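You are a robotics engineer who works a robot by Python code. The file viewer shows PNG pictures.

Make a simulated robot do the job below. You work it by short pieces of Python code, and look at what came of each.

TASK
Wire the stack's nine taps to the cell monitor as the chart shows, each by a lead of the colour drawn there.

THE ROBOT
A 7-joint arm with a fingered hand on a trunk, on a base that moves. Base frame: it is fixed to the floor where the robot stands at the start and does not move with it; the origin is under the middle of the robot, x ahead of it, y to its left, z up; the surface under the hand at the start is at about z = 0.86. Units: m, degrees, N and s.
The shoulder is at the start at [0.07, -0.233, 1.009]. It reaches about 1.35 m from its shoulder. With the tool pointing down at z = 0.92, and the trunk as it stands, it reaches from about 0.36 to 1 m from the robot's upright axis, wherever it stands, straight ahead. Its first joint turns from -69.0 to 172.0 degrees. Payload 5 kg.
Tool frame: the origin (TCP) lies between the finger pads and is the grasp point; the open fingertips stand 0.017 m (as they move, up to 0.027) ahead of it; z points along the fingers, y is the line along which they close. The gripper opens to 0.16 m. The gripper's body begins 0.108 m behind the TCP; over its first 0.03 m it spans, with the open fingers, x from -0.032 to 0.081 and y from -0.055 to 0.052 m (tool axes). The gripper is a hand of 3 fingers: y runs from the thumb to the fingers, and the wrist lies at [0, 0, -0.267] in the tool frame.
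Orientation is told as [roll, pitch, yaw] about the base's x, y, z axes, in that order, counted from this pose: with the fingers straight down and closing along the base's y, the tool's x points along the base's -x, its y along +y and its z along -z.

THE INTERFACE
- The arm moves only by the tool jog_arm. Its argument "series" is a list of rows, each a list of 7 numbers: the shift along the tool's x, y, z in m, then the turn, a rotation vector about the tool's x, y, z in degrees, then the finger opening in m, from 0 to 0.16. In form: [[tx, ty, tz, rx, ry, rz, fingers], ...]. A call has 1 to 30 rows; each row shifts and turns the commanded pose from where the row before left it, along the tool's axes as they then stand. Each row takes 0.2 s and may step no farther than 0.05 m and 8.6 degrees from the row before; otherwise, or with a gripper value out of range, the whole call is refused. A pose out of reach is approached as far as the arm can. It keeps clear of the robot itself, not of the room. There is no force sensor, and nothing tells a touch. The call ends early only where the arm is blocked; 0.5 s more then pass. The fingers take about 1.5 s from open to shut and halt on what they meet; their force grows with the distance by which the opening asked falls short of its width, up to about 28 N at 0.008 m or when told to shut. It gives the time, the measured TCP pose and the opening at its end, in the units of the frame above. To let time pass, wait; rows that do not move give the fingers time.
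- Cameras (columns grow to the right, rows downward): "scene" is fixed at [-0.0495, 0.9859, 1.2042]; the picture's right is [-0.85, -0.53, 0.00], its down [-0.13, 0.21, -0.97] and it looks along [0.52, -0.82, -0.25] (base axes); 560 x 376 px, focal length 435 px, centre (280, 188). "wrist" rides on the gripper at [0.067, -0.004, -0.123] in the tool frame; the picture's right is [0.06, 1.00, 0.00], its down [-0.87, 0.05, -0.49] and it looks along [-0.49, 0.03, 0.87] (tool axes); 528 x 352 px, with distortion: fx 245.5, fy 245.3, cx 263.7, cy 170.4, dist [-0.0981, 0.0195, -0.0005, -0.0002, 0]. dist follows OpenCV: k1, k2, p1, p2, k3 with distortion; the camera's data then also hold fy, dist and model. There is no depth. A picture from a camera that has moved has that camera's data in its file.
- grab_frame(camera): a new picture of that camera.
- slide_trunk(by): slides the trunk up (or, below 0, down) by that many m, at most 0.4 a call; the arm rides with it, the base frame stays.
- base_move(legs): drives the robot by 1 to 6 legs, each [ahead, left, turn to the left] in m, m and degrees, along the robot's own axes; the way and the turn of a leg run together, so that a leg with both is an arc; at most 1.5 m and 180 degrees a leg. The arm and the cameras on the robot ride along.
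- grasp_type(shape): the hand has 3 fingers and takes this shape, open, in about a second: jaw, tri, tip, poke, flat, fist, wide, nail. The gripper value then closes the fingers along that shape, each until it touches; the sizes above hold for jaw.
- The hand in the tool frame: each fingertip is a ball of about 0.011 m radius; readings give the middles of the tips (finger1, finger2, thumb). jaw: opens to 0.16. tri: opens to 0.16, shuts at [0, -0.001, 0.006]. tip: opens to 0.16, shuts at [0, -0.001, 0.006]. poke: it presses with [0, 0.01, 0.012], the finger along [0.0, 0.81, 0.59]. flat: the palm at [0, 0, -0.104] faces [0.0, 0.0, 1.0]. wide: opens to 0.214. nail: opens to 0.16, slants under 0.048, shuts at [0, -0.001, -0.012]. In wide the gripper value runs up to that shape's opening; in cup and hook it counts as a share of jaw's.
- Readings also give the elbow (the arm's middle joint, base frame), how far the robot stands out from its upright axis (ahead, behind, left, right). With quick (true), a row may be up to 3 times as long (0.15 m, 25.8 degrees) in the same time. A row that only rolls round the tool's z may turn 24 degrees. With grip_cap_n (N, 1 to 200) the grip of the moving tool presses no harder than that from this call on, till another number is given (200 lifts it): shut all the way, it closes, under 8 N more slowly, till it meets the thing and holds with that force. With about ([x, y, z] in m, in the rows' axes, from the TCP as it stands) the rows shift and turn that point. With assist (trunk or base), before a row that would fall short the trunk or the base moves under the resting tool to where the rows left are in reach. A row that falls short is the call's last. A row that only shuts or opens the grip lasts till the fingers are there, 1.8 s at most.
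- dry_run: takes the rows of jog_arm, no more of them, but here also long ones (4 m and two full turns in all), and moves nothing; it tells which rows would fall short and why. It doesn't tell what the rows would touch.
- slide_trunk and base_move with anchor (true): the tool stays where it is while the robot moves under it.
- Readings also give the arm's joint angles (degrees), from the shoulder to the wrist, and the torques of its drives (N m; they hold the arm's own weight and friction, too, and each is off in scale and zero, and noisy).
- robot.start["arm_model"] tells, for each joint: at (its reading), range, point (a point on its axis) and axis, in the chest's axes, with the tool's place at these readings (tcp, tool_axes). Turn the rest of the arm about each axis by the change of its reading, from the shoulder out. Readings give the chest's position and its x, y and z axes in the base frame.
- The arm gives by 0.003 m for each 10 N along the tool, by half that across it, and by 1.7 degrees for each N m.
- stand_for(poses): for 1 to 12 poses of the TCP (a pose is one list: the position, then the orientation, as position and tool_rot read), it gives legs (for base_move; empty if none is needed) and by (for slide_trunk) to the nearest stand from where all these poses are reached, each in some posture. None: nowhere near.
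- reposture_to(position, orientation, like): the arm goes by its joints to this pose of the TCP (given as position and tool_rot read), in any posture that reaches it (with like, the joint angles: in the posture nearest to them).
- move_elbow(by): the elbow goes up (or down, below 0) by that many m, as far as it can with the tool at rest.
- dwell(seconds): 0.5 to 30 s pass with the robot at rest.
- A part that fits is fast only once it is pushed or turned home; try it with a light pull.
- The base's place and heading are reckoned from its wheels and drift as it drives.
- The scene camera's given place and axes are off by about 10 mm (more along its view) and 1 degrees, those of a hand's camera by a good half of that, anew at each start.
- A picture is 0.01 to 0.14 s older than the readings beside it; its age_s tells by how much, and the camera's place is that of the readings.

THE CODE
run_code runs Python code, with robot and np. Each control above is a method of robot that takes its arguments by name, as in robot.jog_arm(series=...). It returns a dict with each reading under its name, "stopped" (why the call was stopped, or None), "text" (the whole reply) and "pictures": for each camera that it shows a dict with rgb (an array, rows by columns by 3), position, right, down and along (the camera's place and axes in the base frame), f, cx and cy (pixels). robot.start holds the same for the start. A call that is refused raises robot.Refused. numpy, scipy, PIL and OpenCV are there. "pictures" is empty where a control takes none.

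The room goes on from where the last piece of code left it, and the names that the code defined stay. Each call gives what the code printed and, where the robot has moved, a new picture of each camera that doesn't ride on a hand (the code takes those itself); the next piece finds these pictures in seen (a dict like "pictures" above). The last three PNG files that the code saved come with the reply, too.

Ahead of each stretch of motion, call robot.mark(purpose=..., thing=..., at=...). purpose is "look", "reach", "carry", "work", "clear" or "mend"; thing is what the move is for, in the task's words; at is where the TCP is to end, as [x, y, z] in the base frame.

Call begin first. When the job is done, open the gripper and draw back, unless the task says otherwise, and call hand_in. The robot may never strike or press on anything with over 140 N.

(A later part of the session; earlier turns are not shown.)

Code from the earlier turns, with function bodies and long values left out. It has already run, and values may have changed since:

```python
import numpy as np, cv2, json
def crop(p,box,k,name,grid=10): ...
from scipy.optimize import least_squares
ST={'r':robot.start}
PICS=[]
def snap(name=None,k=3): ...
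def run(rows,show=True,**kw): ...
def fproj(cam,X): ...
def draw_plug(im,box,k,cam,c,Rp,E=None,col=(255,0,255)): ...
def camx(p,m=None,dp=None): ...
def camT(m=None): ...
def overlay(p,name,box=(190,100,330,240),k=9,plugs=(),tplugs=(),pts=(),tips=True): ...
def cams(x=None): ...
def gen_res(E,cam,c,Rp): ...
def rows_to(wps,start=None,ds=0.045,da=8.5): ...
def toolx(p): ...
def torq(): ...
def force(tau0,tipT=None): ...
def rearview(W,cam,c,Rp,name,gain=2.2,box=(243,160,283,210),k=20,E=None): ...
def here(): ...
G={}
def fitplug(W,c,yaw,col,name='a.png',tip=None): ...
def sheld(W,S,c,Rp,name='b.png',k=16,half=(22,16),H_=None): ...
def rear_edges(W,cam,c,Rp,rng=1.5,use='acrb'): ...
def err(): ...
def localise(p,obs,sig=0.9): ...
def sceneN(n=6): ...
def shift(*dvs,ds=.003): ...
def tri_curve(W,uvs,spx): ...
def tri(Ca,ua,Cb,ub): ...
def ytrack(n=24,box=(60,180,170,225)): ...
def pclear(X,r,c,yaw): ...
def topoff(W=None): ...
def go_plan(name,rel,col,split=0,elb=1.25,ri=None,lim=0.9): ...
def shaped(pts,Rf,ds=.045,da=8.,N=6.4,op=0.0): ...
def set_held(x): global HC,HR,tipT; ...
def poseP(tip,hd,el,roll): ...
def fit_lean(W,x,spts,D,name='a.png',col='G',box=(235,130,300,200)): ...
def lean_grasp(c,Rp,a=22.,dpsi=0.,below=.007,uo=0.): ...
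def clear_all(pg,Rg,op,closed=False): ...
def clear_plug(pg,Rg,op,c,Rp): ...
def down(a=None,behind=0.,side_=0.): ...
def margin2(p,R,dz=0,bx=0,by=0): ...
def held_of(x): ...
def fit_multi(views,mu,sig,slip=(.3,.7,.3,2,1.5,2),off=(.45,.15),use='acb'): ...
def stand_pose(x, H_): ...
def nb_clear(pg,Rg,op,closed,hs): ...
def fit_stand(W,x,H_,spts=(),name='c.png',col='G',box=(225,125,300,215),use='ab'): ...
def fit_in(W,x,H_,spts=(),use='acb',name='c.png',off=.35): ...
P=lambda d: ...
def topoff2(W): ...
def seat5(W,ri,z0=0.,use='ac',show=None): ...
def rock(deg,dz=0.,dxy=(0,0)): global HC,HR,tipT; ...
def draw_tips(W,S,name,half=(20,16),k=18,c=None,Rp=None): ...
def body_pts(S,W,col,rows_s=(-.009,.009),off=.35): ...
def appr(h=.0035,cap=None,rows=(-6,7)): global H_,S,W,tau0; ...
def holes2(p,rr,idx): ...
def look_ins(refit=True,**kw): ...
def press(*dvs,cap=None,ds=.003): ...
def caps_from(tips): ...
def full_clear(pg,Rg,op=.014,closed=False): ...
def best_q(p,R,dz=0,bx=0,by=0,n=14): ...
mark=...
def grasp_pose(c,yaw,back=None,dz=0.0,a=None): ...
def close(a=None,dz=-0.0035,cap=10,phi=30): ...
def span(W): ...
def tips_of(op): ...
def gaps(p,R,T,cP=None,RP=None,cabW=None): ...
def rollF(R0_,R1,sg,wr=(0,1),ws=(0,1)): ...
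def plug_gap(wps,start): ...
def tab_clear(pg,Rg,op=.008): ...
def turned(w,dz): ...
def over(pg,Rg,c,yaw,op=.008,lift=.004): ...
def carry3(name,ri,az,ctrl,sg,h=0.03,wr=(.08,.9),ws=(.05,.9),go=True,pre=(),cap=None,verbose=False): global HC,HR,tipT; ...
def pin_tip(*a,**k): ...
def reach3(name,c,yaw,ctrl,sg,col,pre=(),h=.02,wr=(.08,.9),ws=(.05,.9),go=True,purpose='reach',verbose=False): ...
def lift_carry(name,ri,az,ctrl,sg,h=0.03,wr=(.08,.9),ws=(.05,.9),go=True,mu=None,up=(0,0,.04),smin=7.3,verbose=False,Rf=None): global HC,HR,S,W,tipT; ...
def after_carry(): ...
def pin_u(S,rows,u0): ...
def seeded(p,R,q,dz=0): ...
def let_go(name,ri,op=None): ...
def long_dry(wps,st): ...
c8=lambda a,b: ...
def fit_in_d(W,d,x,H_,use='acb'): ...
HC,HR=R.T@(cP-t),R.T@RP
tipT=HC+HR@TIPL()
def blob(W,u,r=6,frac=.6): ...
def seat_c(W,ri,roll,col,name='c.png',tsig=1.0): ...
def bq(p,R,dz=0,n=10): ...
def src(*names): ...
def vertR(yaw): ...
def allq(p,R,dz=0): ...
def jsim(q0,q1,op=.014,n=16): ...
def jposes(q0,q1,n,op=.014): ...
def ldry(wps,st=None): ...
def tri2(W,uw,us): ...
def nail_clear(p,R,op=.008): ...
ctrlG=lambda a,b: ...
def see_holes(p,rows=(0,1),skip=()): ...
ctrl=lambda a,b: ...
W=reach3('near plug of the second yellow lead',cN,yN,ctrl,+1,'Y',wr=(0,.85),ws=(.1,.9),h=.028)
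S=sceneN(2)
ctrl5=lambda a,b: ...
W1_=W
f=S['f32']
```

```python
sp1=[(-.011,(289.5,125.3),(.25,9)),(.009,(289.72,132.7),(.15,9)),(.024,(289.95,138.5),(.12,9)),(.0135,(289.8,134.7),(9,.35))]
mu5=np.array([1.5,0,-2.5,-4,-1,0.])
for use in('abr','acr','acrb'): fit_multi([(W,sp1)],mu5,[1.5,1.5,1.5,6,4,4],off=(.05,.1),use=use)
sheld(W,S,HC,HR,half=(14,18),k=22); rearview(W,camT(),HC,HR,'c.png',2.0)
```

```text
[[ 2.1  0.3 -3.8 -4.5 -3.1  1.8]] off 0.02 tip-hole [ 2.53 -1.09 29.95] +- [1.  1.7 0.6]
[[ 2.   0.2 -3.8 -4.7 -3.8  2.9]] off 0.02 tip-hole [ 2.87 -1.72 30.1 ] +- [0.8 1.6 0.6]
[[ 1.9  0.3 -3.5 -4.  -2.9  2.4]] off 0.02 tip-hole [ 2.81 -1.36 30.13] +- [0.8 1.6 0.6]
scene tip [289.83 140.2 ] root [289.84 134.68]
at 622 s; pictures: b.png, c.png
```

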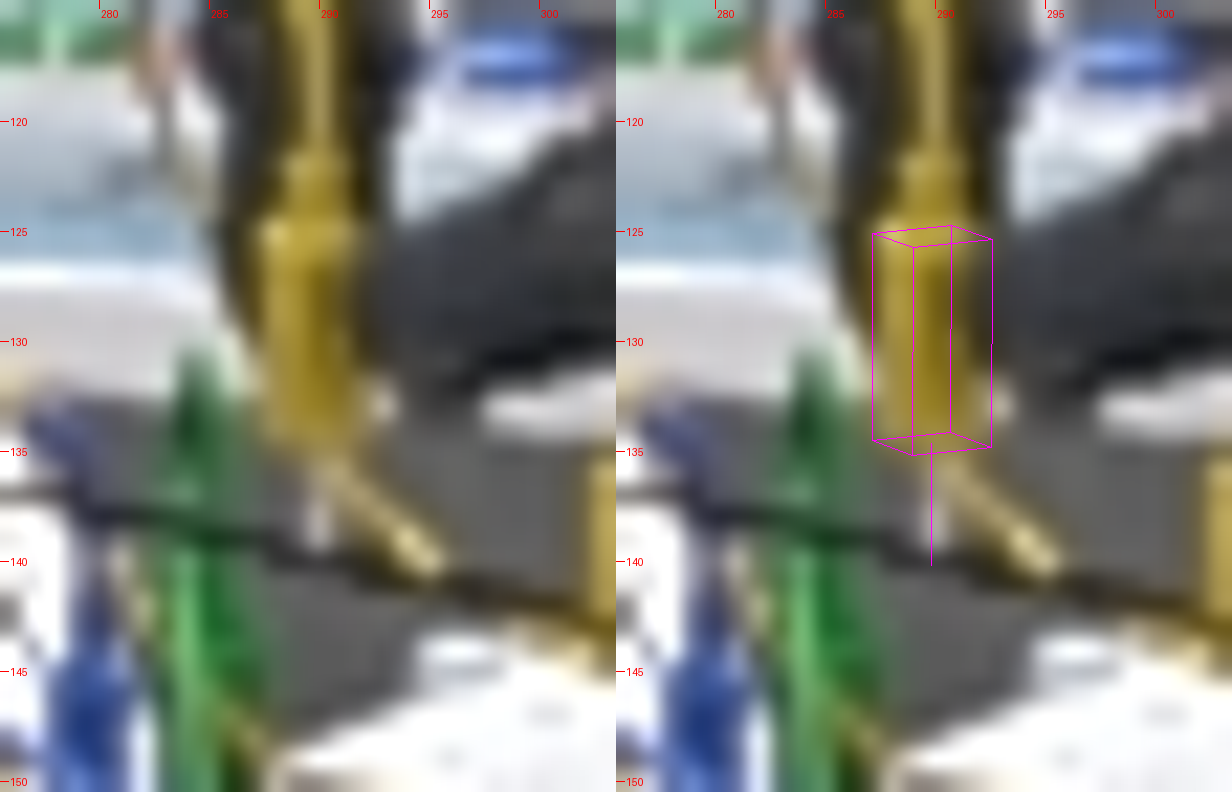

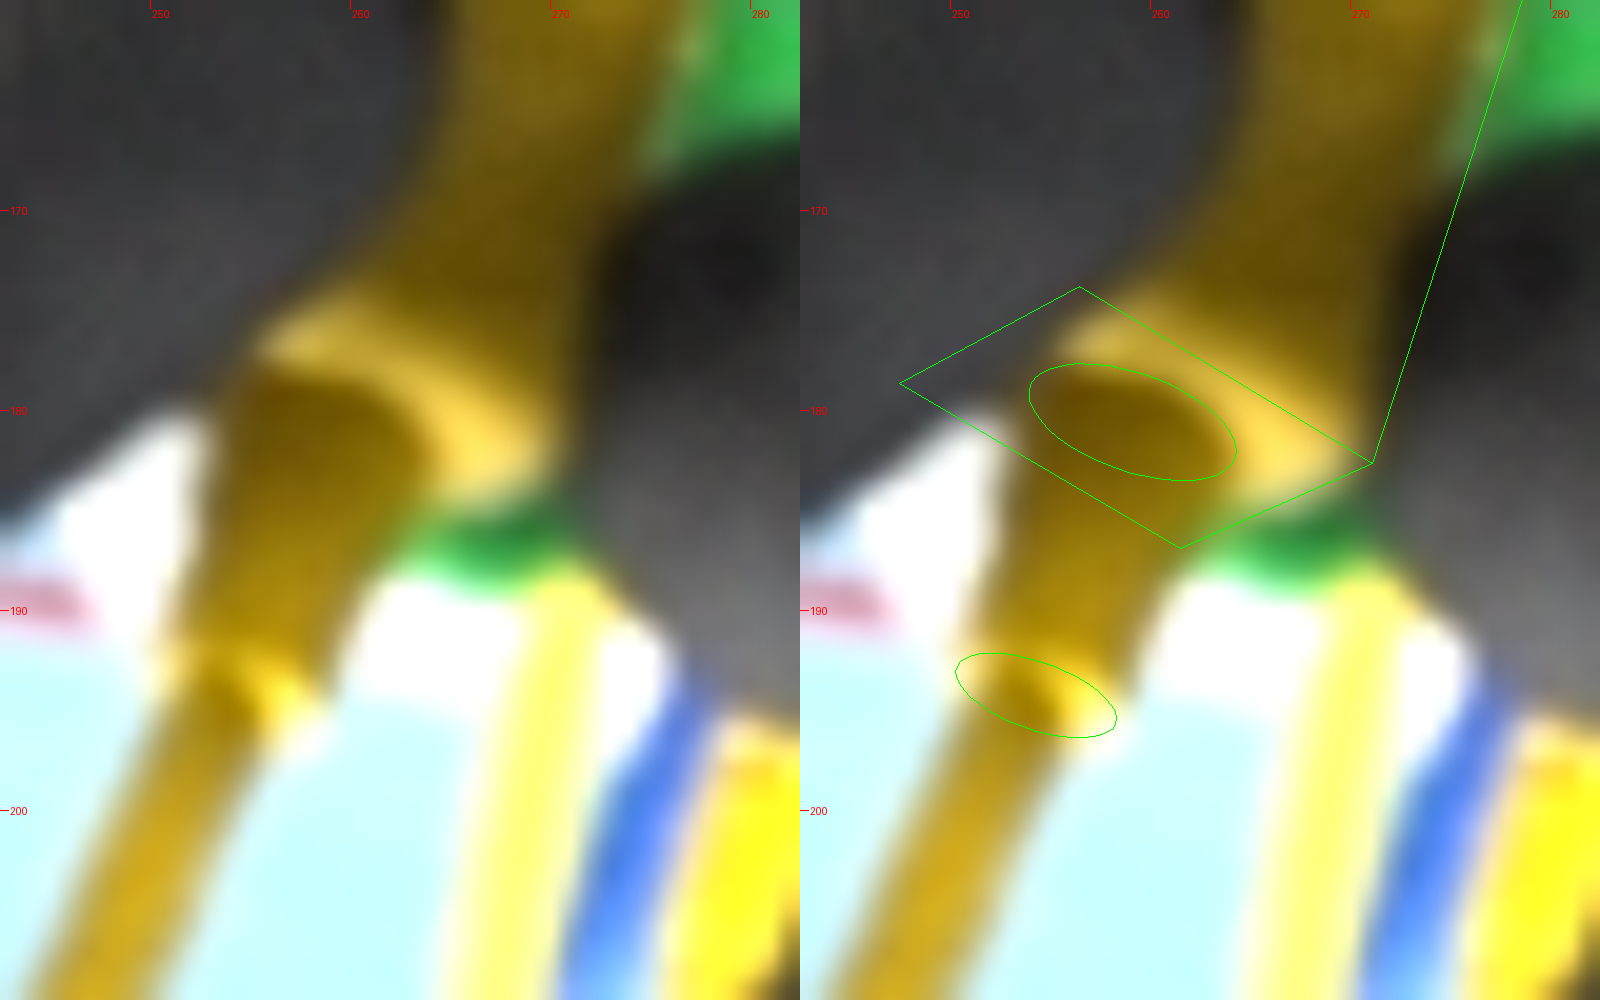

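```python
sp2=appr(h=.004)
```

```text
holes [(0, 5), (0, 6)] dp [ 0.54  0.11  1.01  0.   -0.    0.  ] res 0.5
[0.96 0.22 5.3 ] [ 0.0144  0.0073  0.0062 -0.0148  0.0139  0.008  -0.0002 -0.0118  0.0042]
scene tip [289.97 148.93] root [290.09 143.41]
hole 290.27 150.77
[287 288 289 290 291 292 293 294 295]
144 [106 109 101 100  73  69  63  87 160] [108 103  94  90  90  94  88 110 206]
145 [ 89  84  96 124  74  61  60 109 188] [ 92 100  93  90  90  91  86 117 188]
146 [ 84  74  97 134  72  54  68 118 187] [ 87  98  92  86  82  80  92 134 191]
147 [102  75  87 129  86 100 148 198 231] [102  92  82  79 102 123 178 234 255]
148 [132  92  98 138 173 214 232 232 231] [133 106 110 140 207 246 255 255 255]
149 [ 98 130 171 206 224 224 225 225 220] [106 152 208 255 255 250 254 255 250]
150 [ 79 155 132 143 183 205 220 224 224] [ 86 173 142 148 183 212 242 253 255]
151 [ 93 211 202 161 149 161 188 212 219] [104 233 220 172 158 162 188 222 241]
152 [113 211 227 224 223 204 144 142 135] [120 234 242 234 228 212 154 158 144]
-0.009 136 286.96 291.15 centre 289.05 model 290.62
0.009 142 286.97 293.29 centre 290.13 model 290.48
at 623 s; pictures: scene, a.png, b.png, c.png
```

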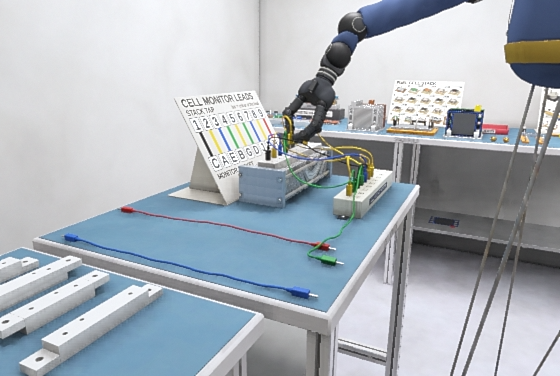

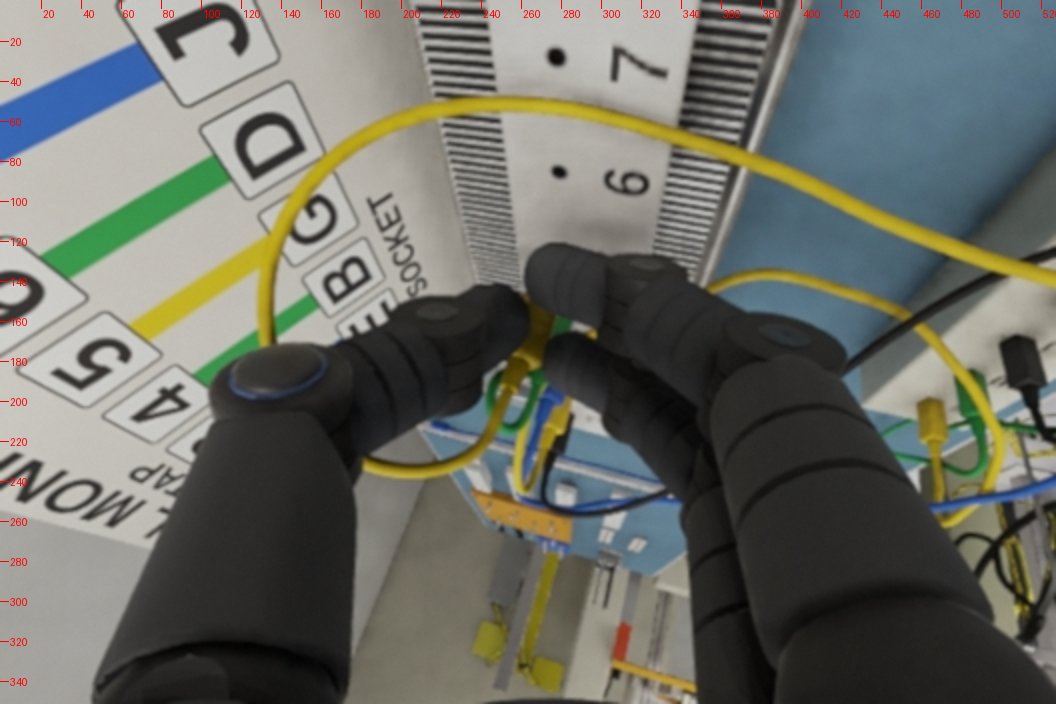

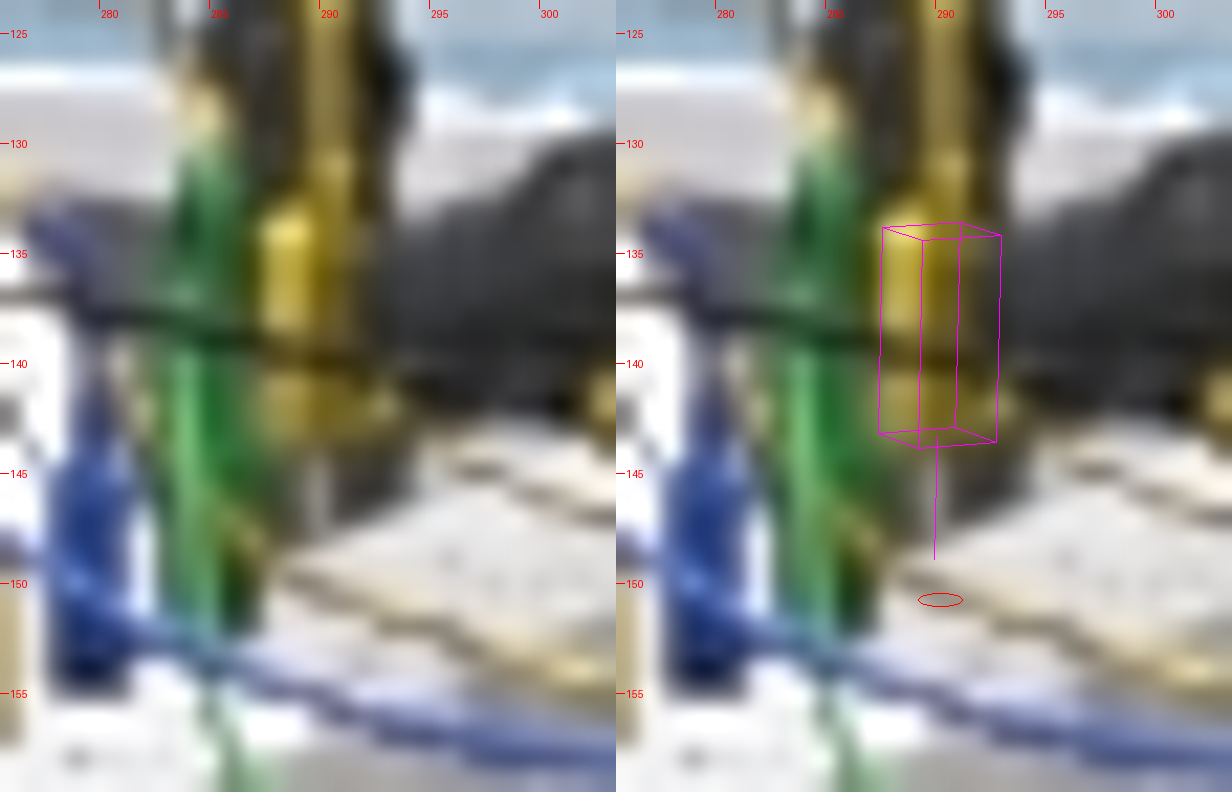

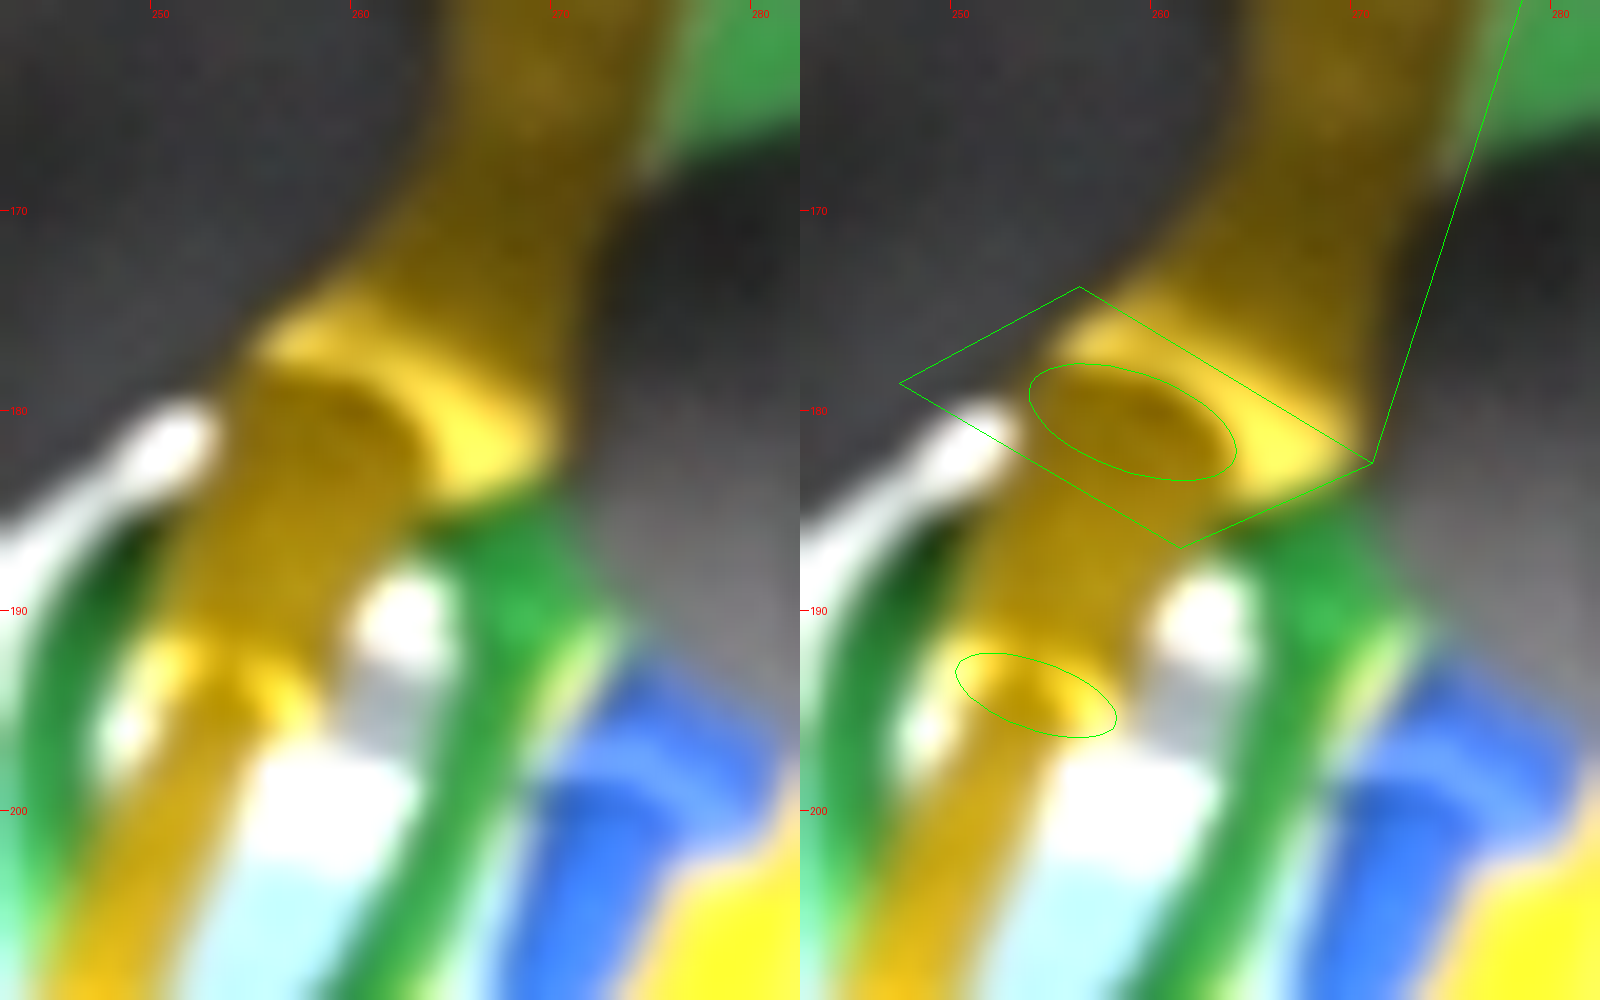

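```python
print(pin_u(S,[145,146],290)); sp2=[(.022,(289.85,146),(.12,9))]
for use in('acrb','abr'): fit_multi([(W1_,sp1),(W,sp2)],mu5,[1.5,1.5,1.5,6,4,4],off=(.05,.1),use=use)
e=err()*1e3; print(span(W))
mark('work','yellow plug into tap 5',here()[0]-[0,0,.021]); tau0=torq(); W=shift([-e[0],-e[1],-(e[2]-1.5)],[0,0,-5.7])
```

```text
[289.86 289.86]
[[ 1.8  0.3 -3.4 -3.6 -2.6  2.4]
 [ 1.8  0.4 -3.4 -3.7 -1.8  2.7]] off 0.03 tip-hole [1.53 0.64 5.44] +- [0.8 1.4 0.6]
[[ 2.   0.3 -3.6 -4.  -2.8  2.1]
 [ 2.   0.3 -3.6 -4.  -2.   2.6]] off 0.03 tip-hole [1.41 0.79 5.29] +- [0.8 1.5 0.6]
([264.55, 271.85], 7.3)
holes [(0, 5), (0, 6)] dp [0.01 0.14 0.06 0.   0.   0.  ] res 0.1
tip-hole [ 0.15  1.04 -3.14] F [ 0.2 -0.1  1.7] tips y [ 0.0073  0.0139 -0.0118]
scene tip [290.02 151.9 ] root [290.23 146.4 ]
scene hole [290.27 150.77]
at 625 s; pictures: scene, b.png, c.png
```

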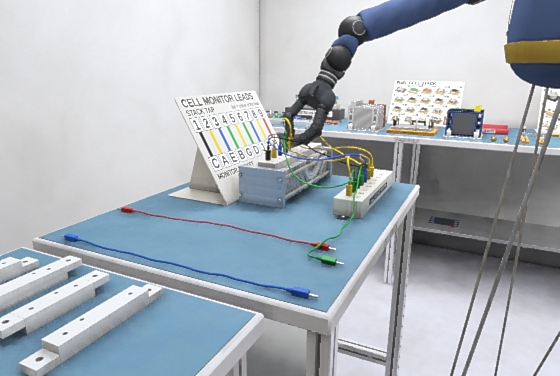

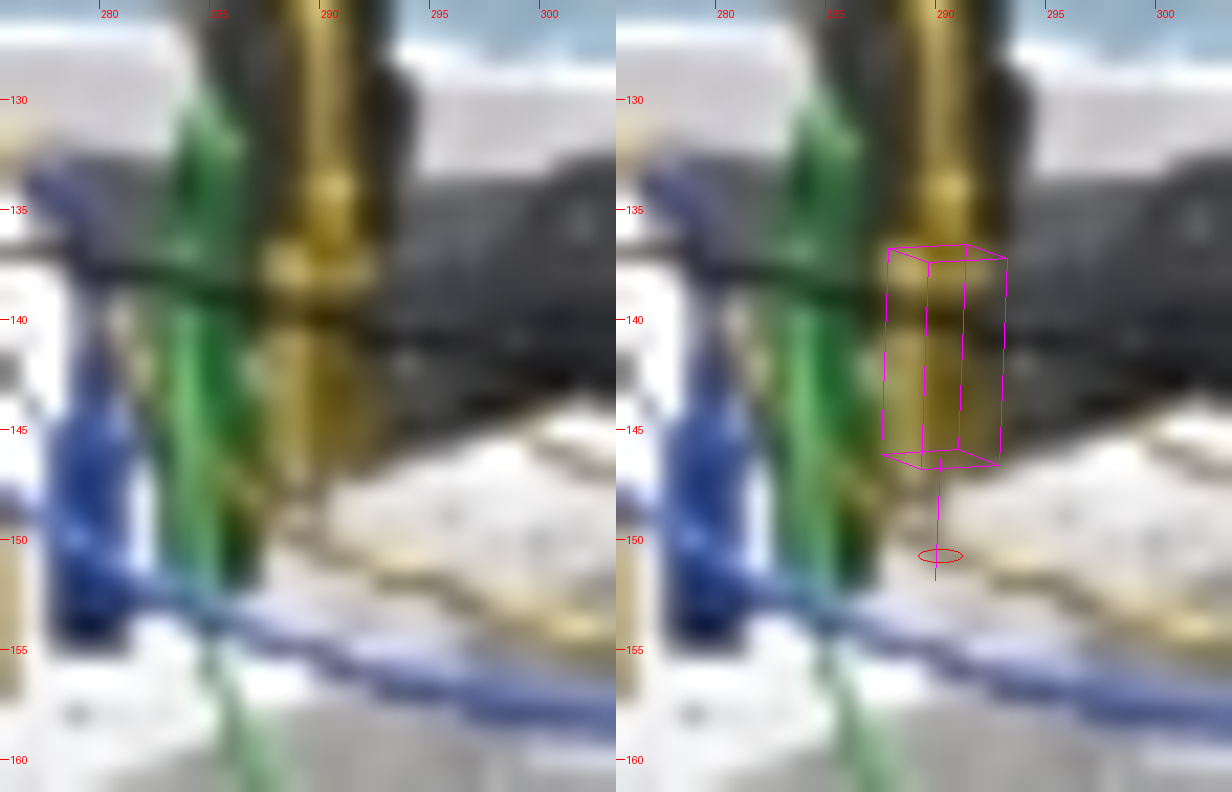

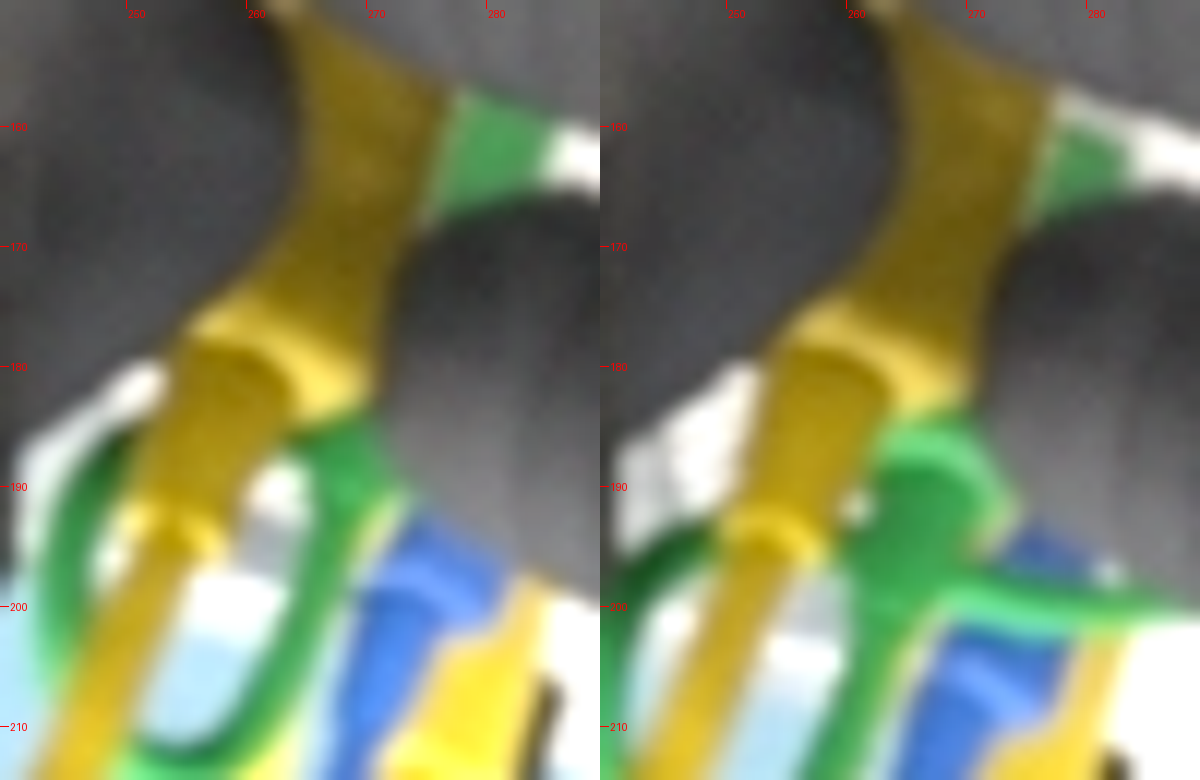

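```python
W,o=press([0,-.4,-3],[0,0,-8.5],cap=200); t,R=toolx(W); print('tip heights',((t+np.array(ST['r']['fingertips'])@R.T)[:,2]-G['H'][2]).round(4),span(W))
```

```text
holes [(0, 5), (0, 6)] dp [ 0.21  0.39 -0.45 -0.   -0.    0.  ] res 0.2
tip-hole [ -0.37   0.51 -11.22] F [ 0.8  0.2 12.1] tips y [ 0.0016  0.0136 -0.0085]
scene tip [290.23 154.66] root [290.46 149.17]
scene hole [290.27 150.77]
top off xy, proud [-1.89  0.5   5.89] slip in picture [ 0.71 -1.28]
tip heights [0.0186 0.0263 0.0281] ([270.32, 271.57], 1.25)
at 626 s; pictures: scene, b.png, c.png
```

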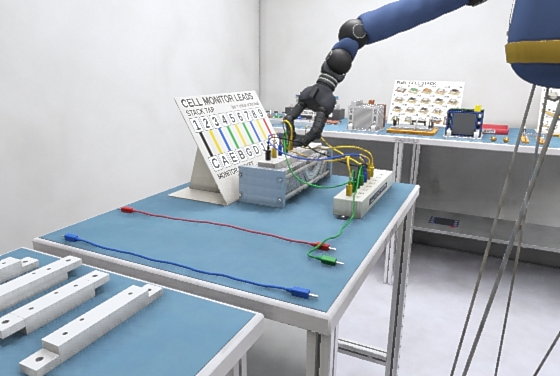

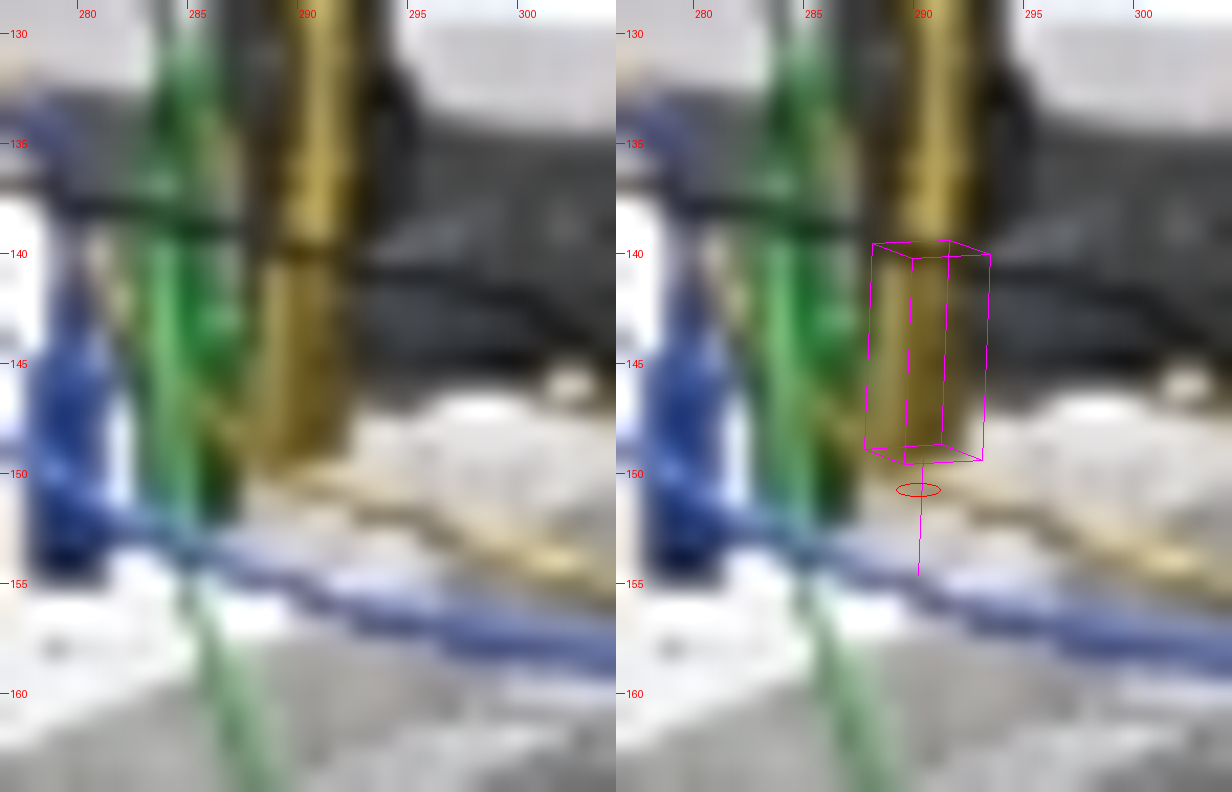

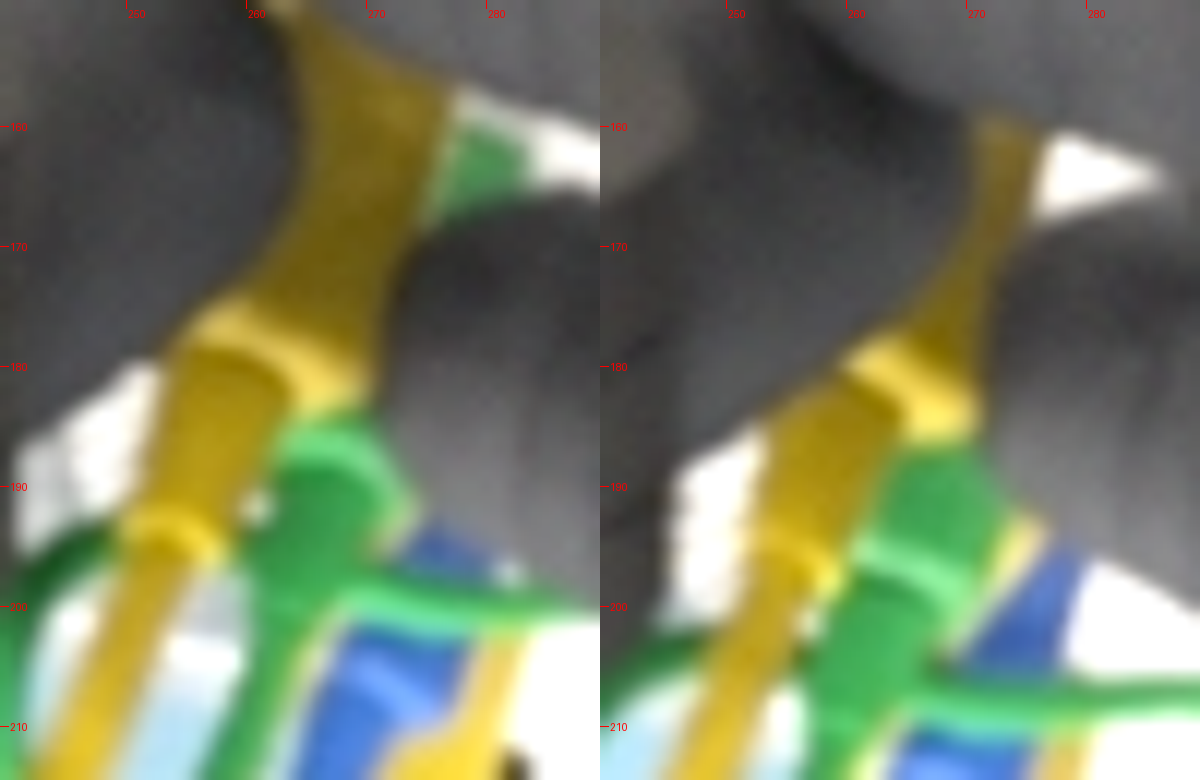

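```python
W,o=press([.9,.4,-3],[0,0,-6]); t,R=toolx(W); print('tip heights',((t+np.array(ST['r']['fingertips'])@R.T)[:,2]-G['H'][2]).round(4),span(W))
```

```text
holes [(0, 5)] dp [-0.09  0.44  0.13  0.    0.   -0.  ] res 0.0
tip-hole [ -0.01  -0.17 -17.63] F [-3.4 -1.7 17.8] tips y [ 0.0016  0.0094 -0.0072]
scene tip [290.21 156.79] root [290.47 151.33]
scene hole [290.27 150.77]
top off xy, proud [-1.14 -0.87 -1.65] slip in picture [0. 0.]
tip heights [0.0122 0.0236 0.0219] ([271.48, 273.61], 2.13)
at 627 s; pictures: scene, b.png, c.png
```

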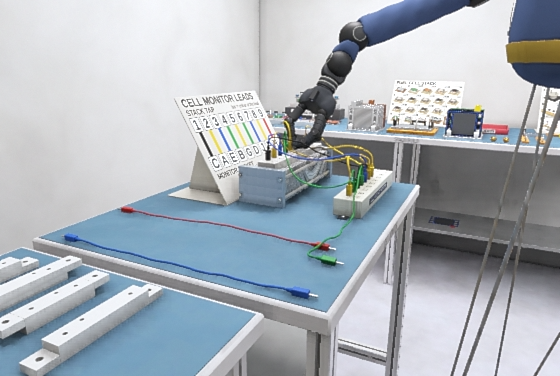

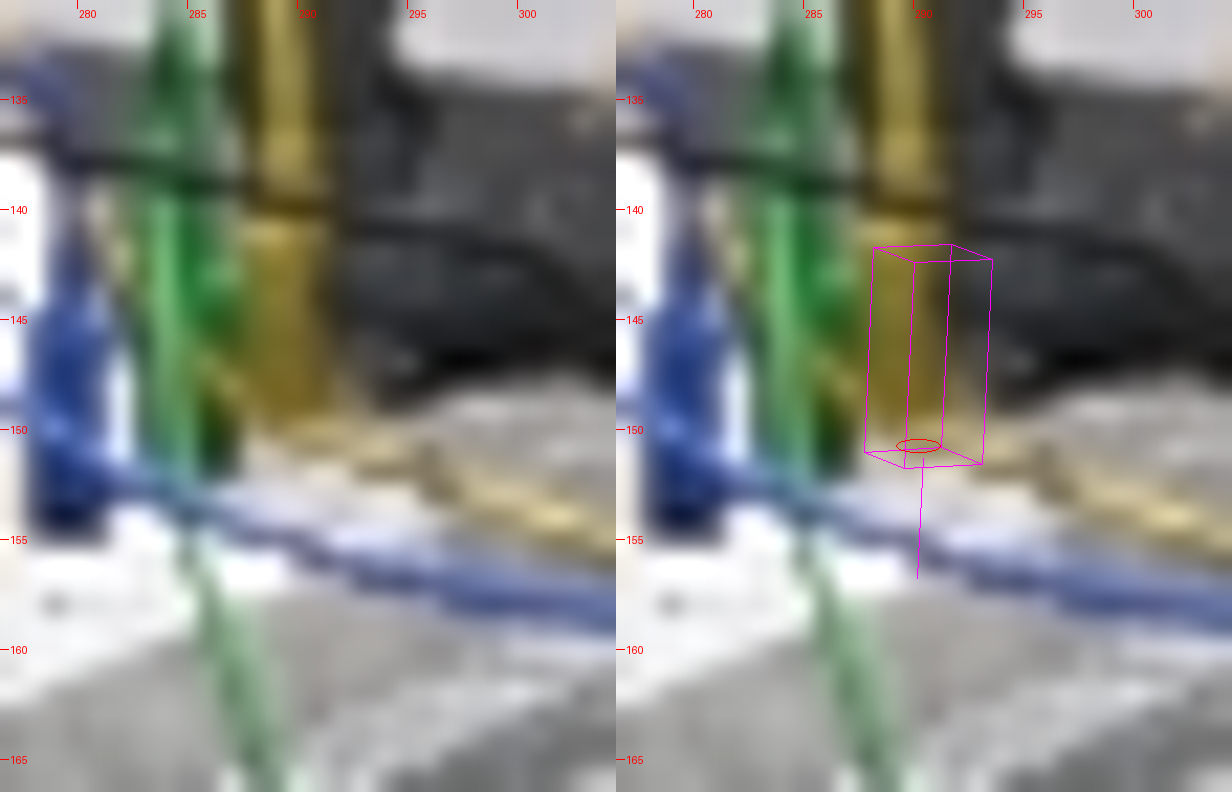

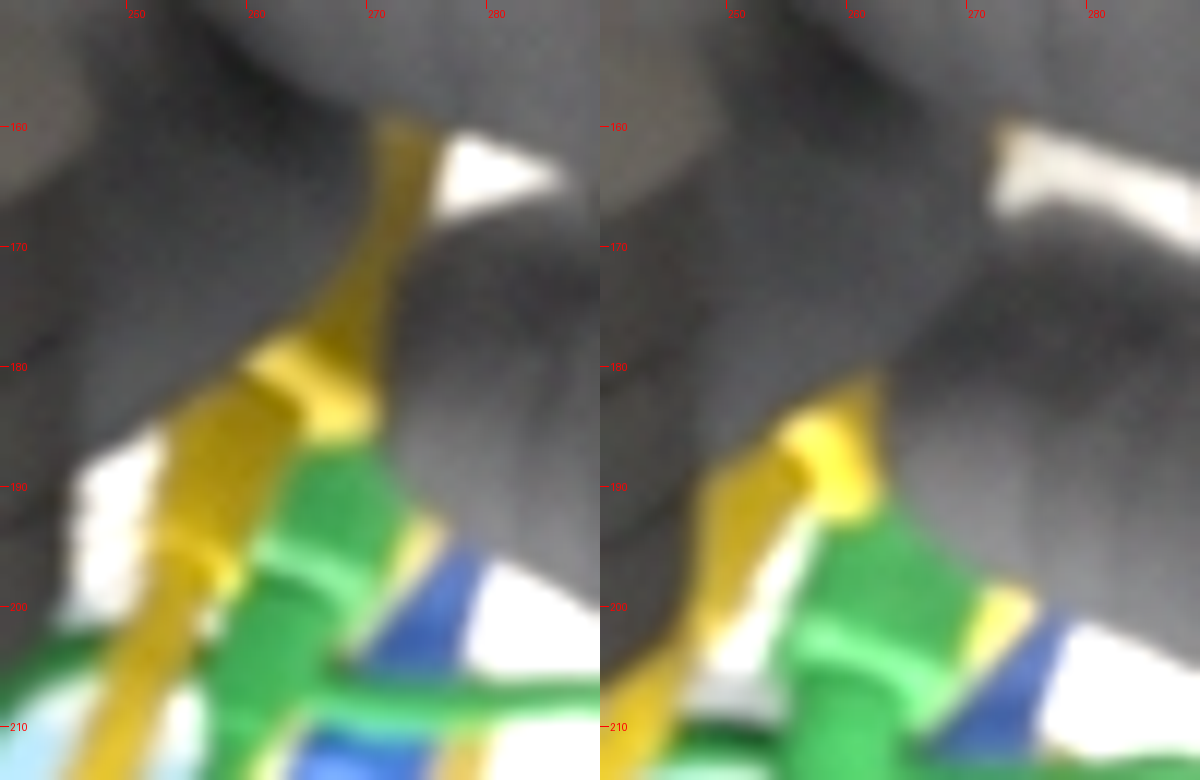

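```python
MID=np.array([-.0075,.0003,.006])
def to_neck(h=.039,op=.016,unload=True,Rn=None,off=(0,0,0)):
    global W,S
    t,R=here(); Rn=R if Rn is None else Rn; F=force(tau0,tipT)[2]; t1=t+[0,0,max(F,0)/3000]; pn=G['H']+[0,0,h]+np.array(off)/1e3-Rn@MID+[0,0,max(F,0)/3000]
    print('shift',((pn-t1)*1e3).round(1)); run(rows_to([(t1,R,op),(t1,R,op),(pn,Rn,op,.008)],start=(t,R)),False); W=snap('a.png',2); localise(W,see_holes(W)); S=sceneN(2)
    t,R=toolx(W); print('mid-hole',((t+R@MID-G['H'])*1e3).round(1),'F',force(tau0,tipT).round(1)); return W
mark('mend','yellow plug in tap 5, pressed by its shoulders',G['H']+[0,0,.035]); W=to_neck()
u=fproj(cams(),G['H'])[0].round().astype(int); crop(S,(u[0]-22,u[1]-34,u[0]+26,u[1]+8),20,'b.png',grid=5); overlay(W,'c.png',box=(225,115,315,215),k=9,tips=False,plugs=[stand_pose(np.array([13,0,0,-28,0,0,0.]),G['H'])])
```

```text
shift [ 2.5  6.8 18.4]
holes [(0, 5), (0, 6)] dp [-0.3   0.63 -0.11  0.01  0.   -0.02] res 0.5
mid-hole [ 0.3  2.1 39.3] F [-0.1 -1.2  1.3]
at 629 s; pictures: scene, a.png, b.png, c.png
```

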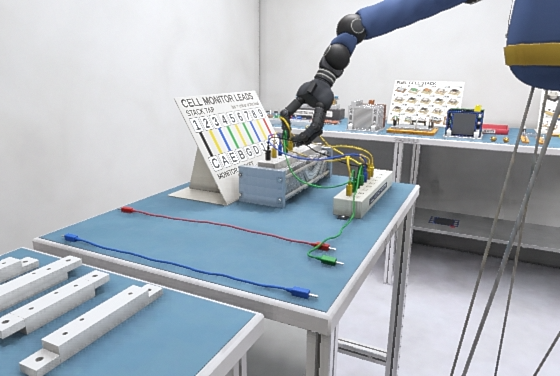

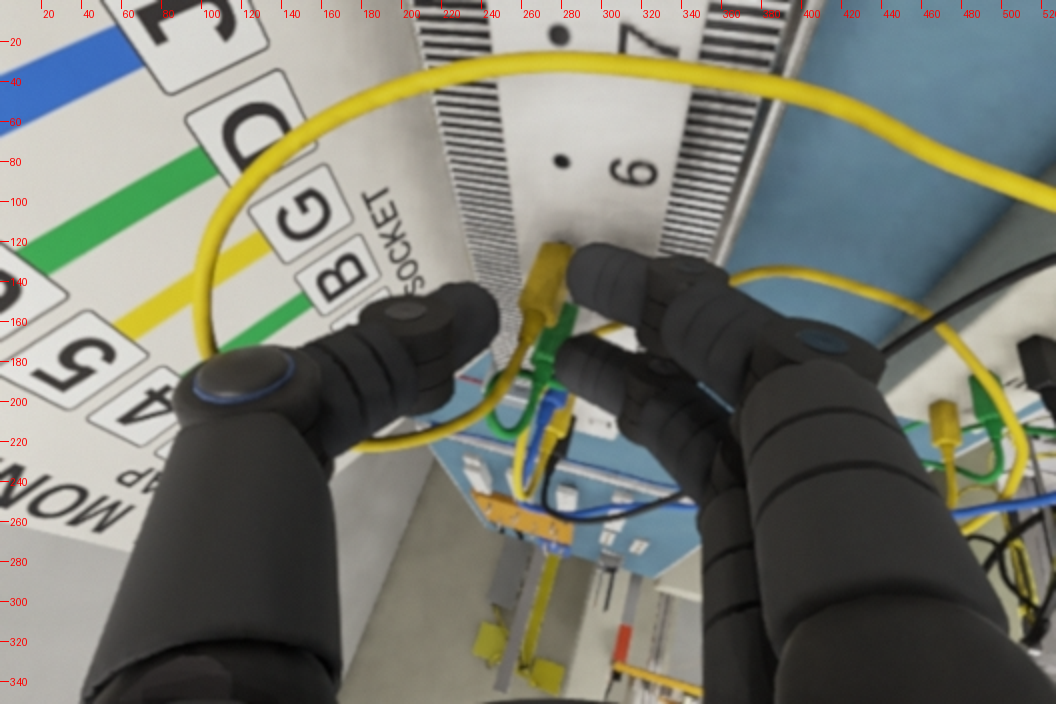

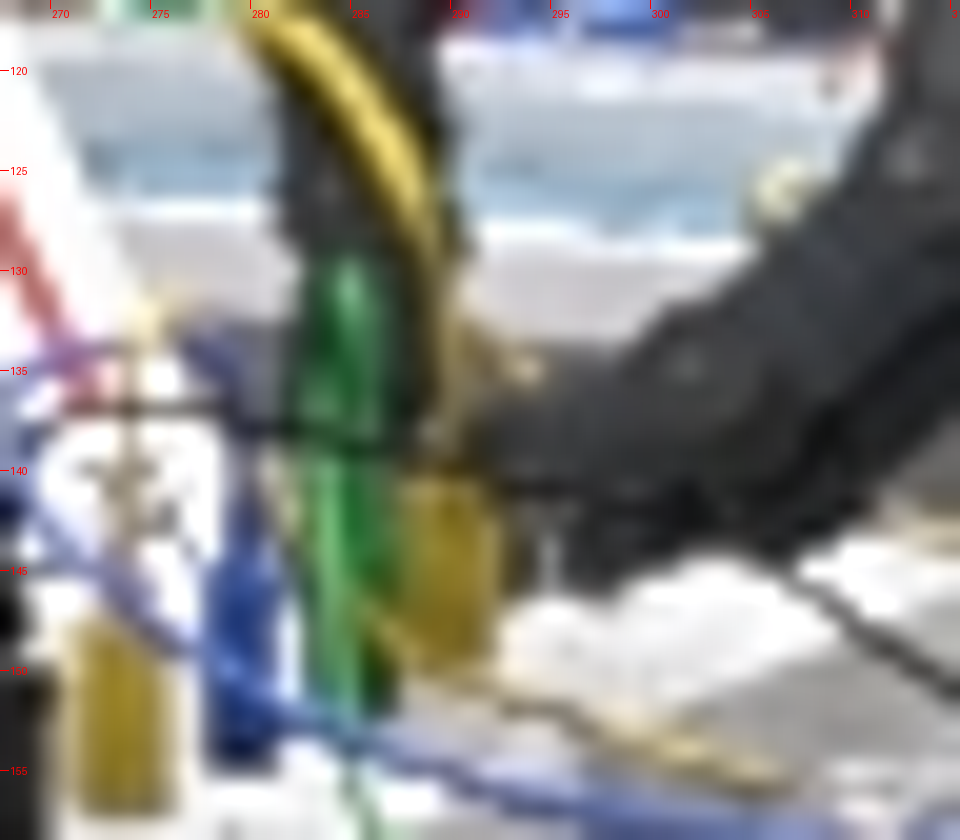

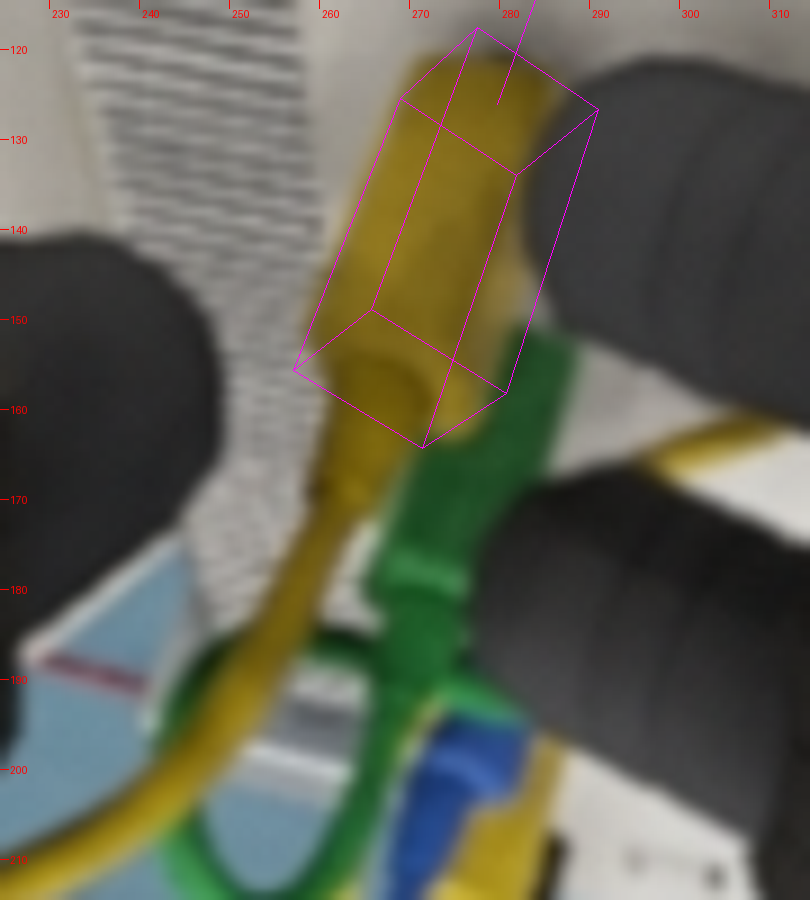

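```python
def neck_press(dz=.012,h=.0385,shut=True):
    global W,S
    t,R=here(); pn=G['H']+[0,0,h]-R@MID if shut else t
    w=([(pn,R,.012),(pn,R,0.0)] if shut else [])+[(pn-[0,0,dz],R,0.0,.004)]
    r=run(rows_to(w,start=(t,R)),False,grip_cap_n=200); W=snap(); localise(W,see_holes(W)); S=sceneN(2); t,R=toolx(W); T=np.array(r['fingertips'])
    print('tips-hole',((t+T@R.T-G['H'])*1e3).round(1).tolist(),'F',force(tau0,MID).round(1),'op',r['opening'])
    u=fproj(cams(),G['H'])[0].round().astype(int); crop(S,(u[0]-22,u[1]-34,u[0]+26,u[1]+8),20,'b.png',grid=5); overlay(W,'c.png',box=(225,115,315,215),k=9,tips=False); return W
tau0=torq(); W=neck_press()
```

```text
holes [(0, 5), (0, 6)] dp [-0.11 -3.27  3.58  0.    0.    0.06] res 2.4
tips-hole [[-0.6, -22.5, 26.8], [-9.0, 3.4, 39.6], [14.6, -10.7, 39.6]] F [-5.9  4.7 25.9] op 0.0
at 631 s; pictures: scene, b.png, c.png
```

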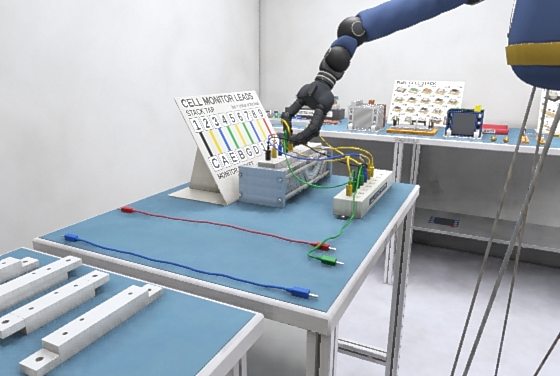

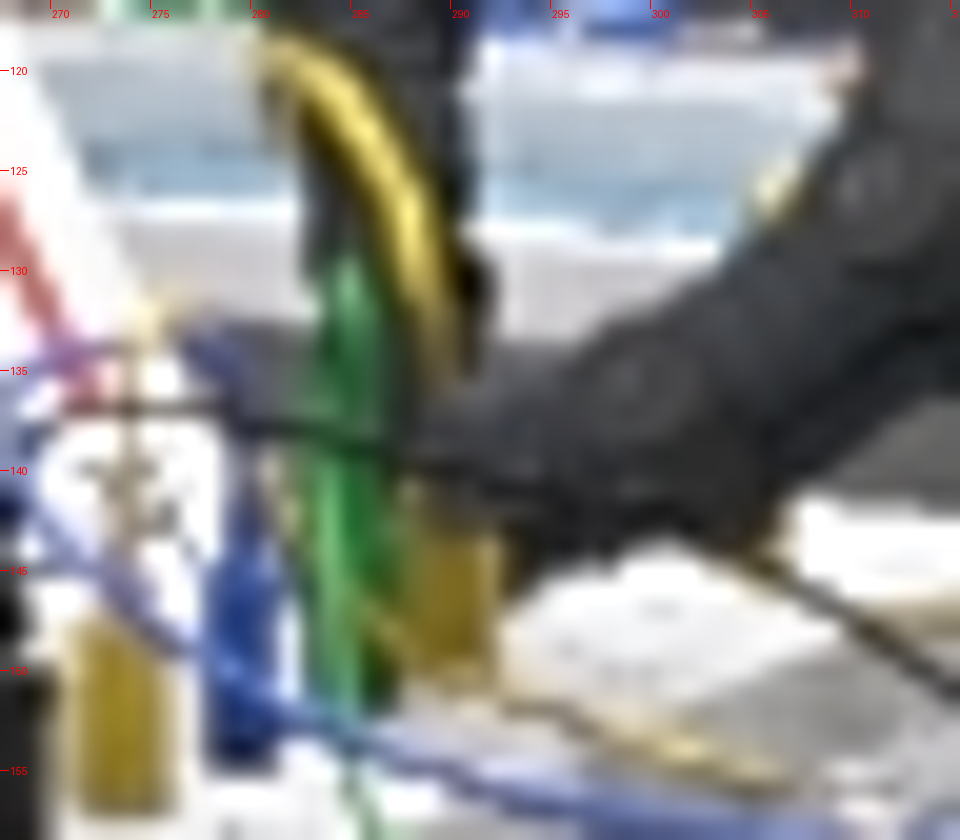

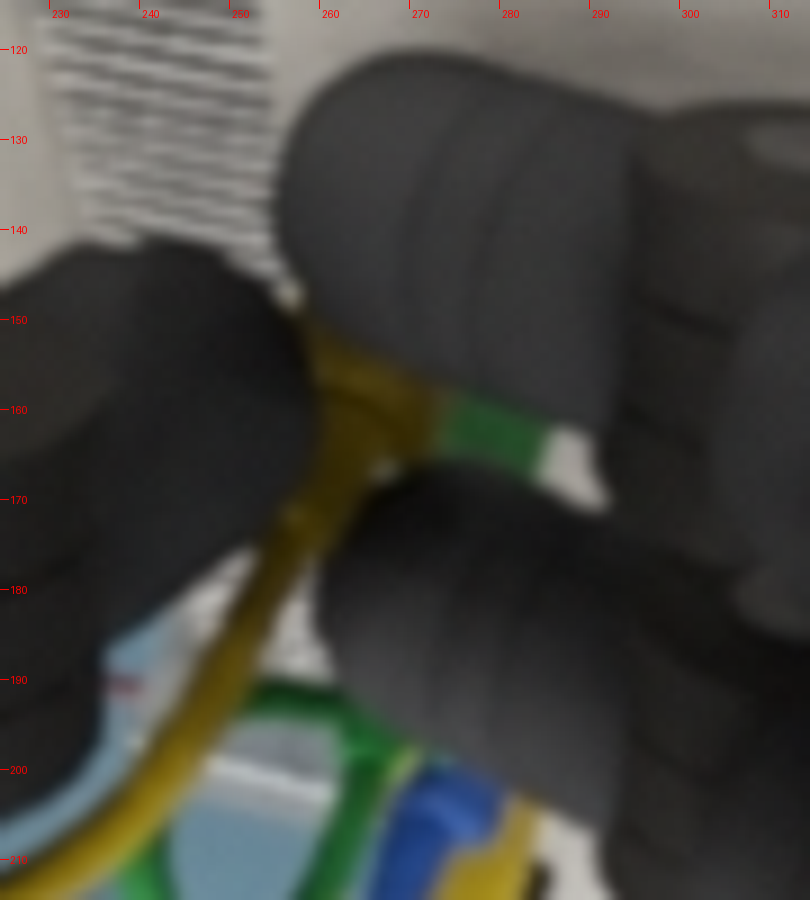

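```python
crop(W,(0,0,528,352),2,'a.png',grid=20); ob=[o for o in see_holes(W) if o[1]==5]; localise(W,ob); t,R=toolx(W); T=np.array(ST['r']['fingertips']); print(((t+T@R.T-G['H'])*1e3).round(1).tolist())
Wn=PICS[-2]
def ring(W,name=None,x0=(16,0,0)):
    """height and offset of the neck's foot ring over the hole"""
    C=camx(W); x=np.array([x0[0],0,0,-28,0,0,0.])
    for rng in (4,3,2,1.5):
        E=rear_edges(W,C,*stand_pose(x,G['H']),rng,'a')[:,:8]
        def f(y): xx=x.copy(); xx[:3]=y; return np.r_[gen_res(E,C,*stand_pose(xx,G['H']))/.5,y[1:3]/1.5]
        x[:3]=least_squares(f,x[:3],loss='soft_l1').x
    print('proud',round(16-x[0],2),x[1:3].round(1),len(E)); return x
x=ring(Wn,x0=(13,)); x=ring(W,x0=(15,))
im=crop((255*np.clip(W['rgb']*3./255,0,1)**.8).astype(np.uint8),(245,135,290,185),18,None); draw_plug(im,np.array((245,135,290,185)),18,camx(W),*stand_pose(np.array([16,0,0,0,0,0,0.]),G['H'])); im.save('c.png')
```

```text
holes [(0, 5)] dp [ 0.47  0.18 -0.01 -0.   -0.    0.  ] res 0.0
[[-0.0, -19.1, 23.2], [-8.4, 6.9, 36.0], [15.2, -7.3, 36.0]]
proud 3.36 [0.1 1.5] 11
proud 0.86 [-0.2  0.3] 10
at 631 s; pictures: a.png, c.png
```

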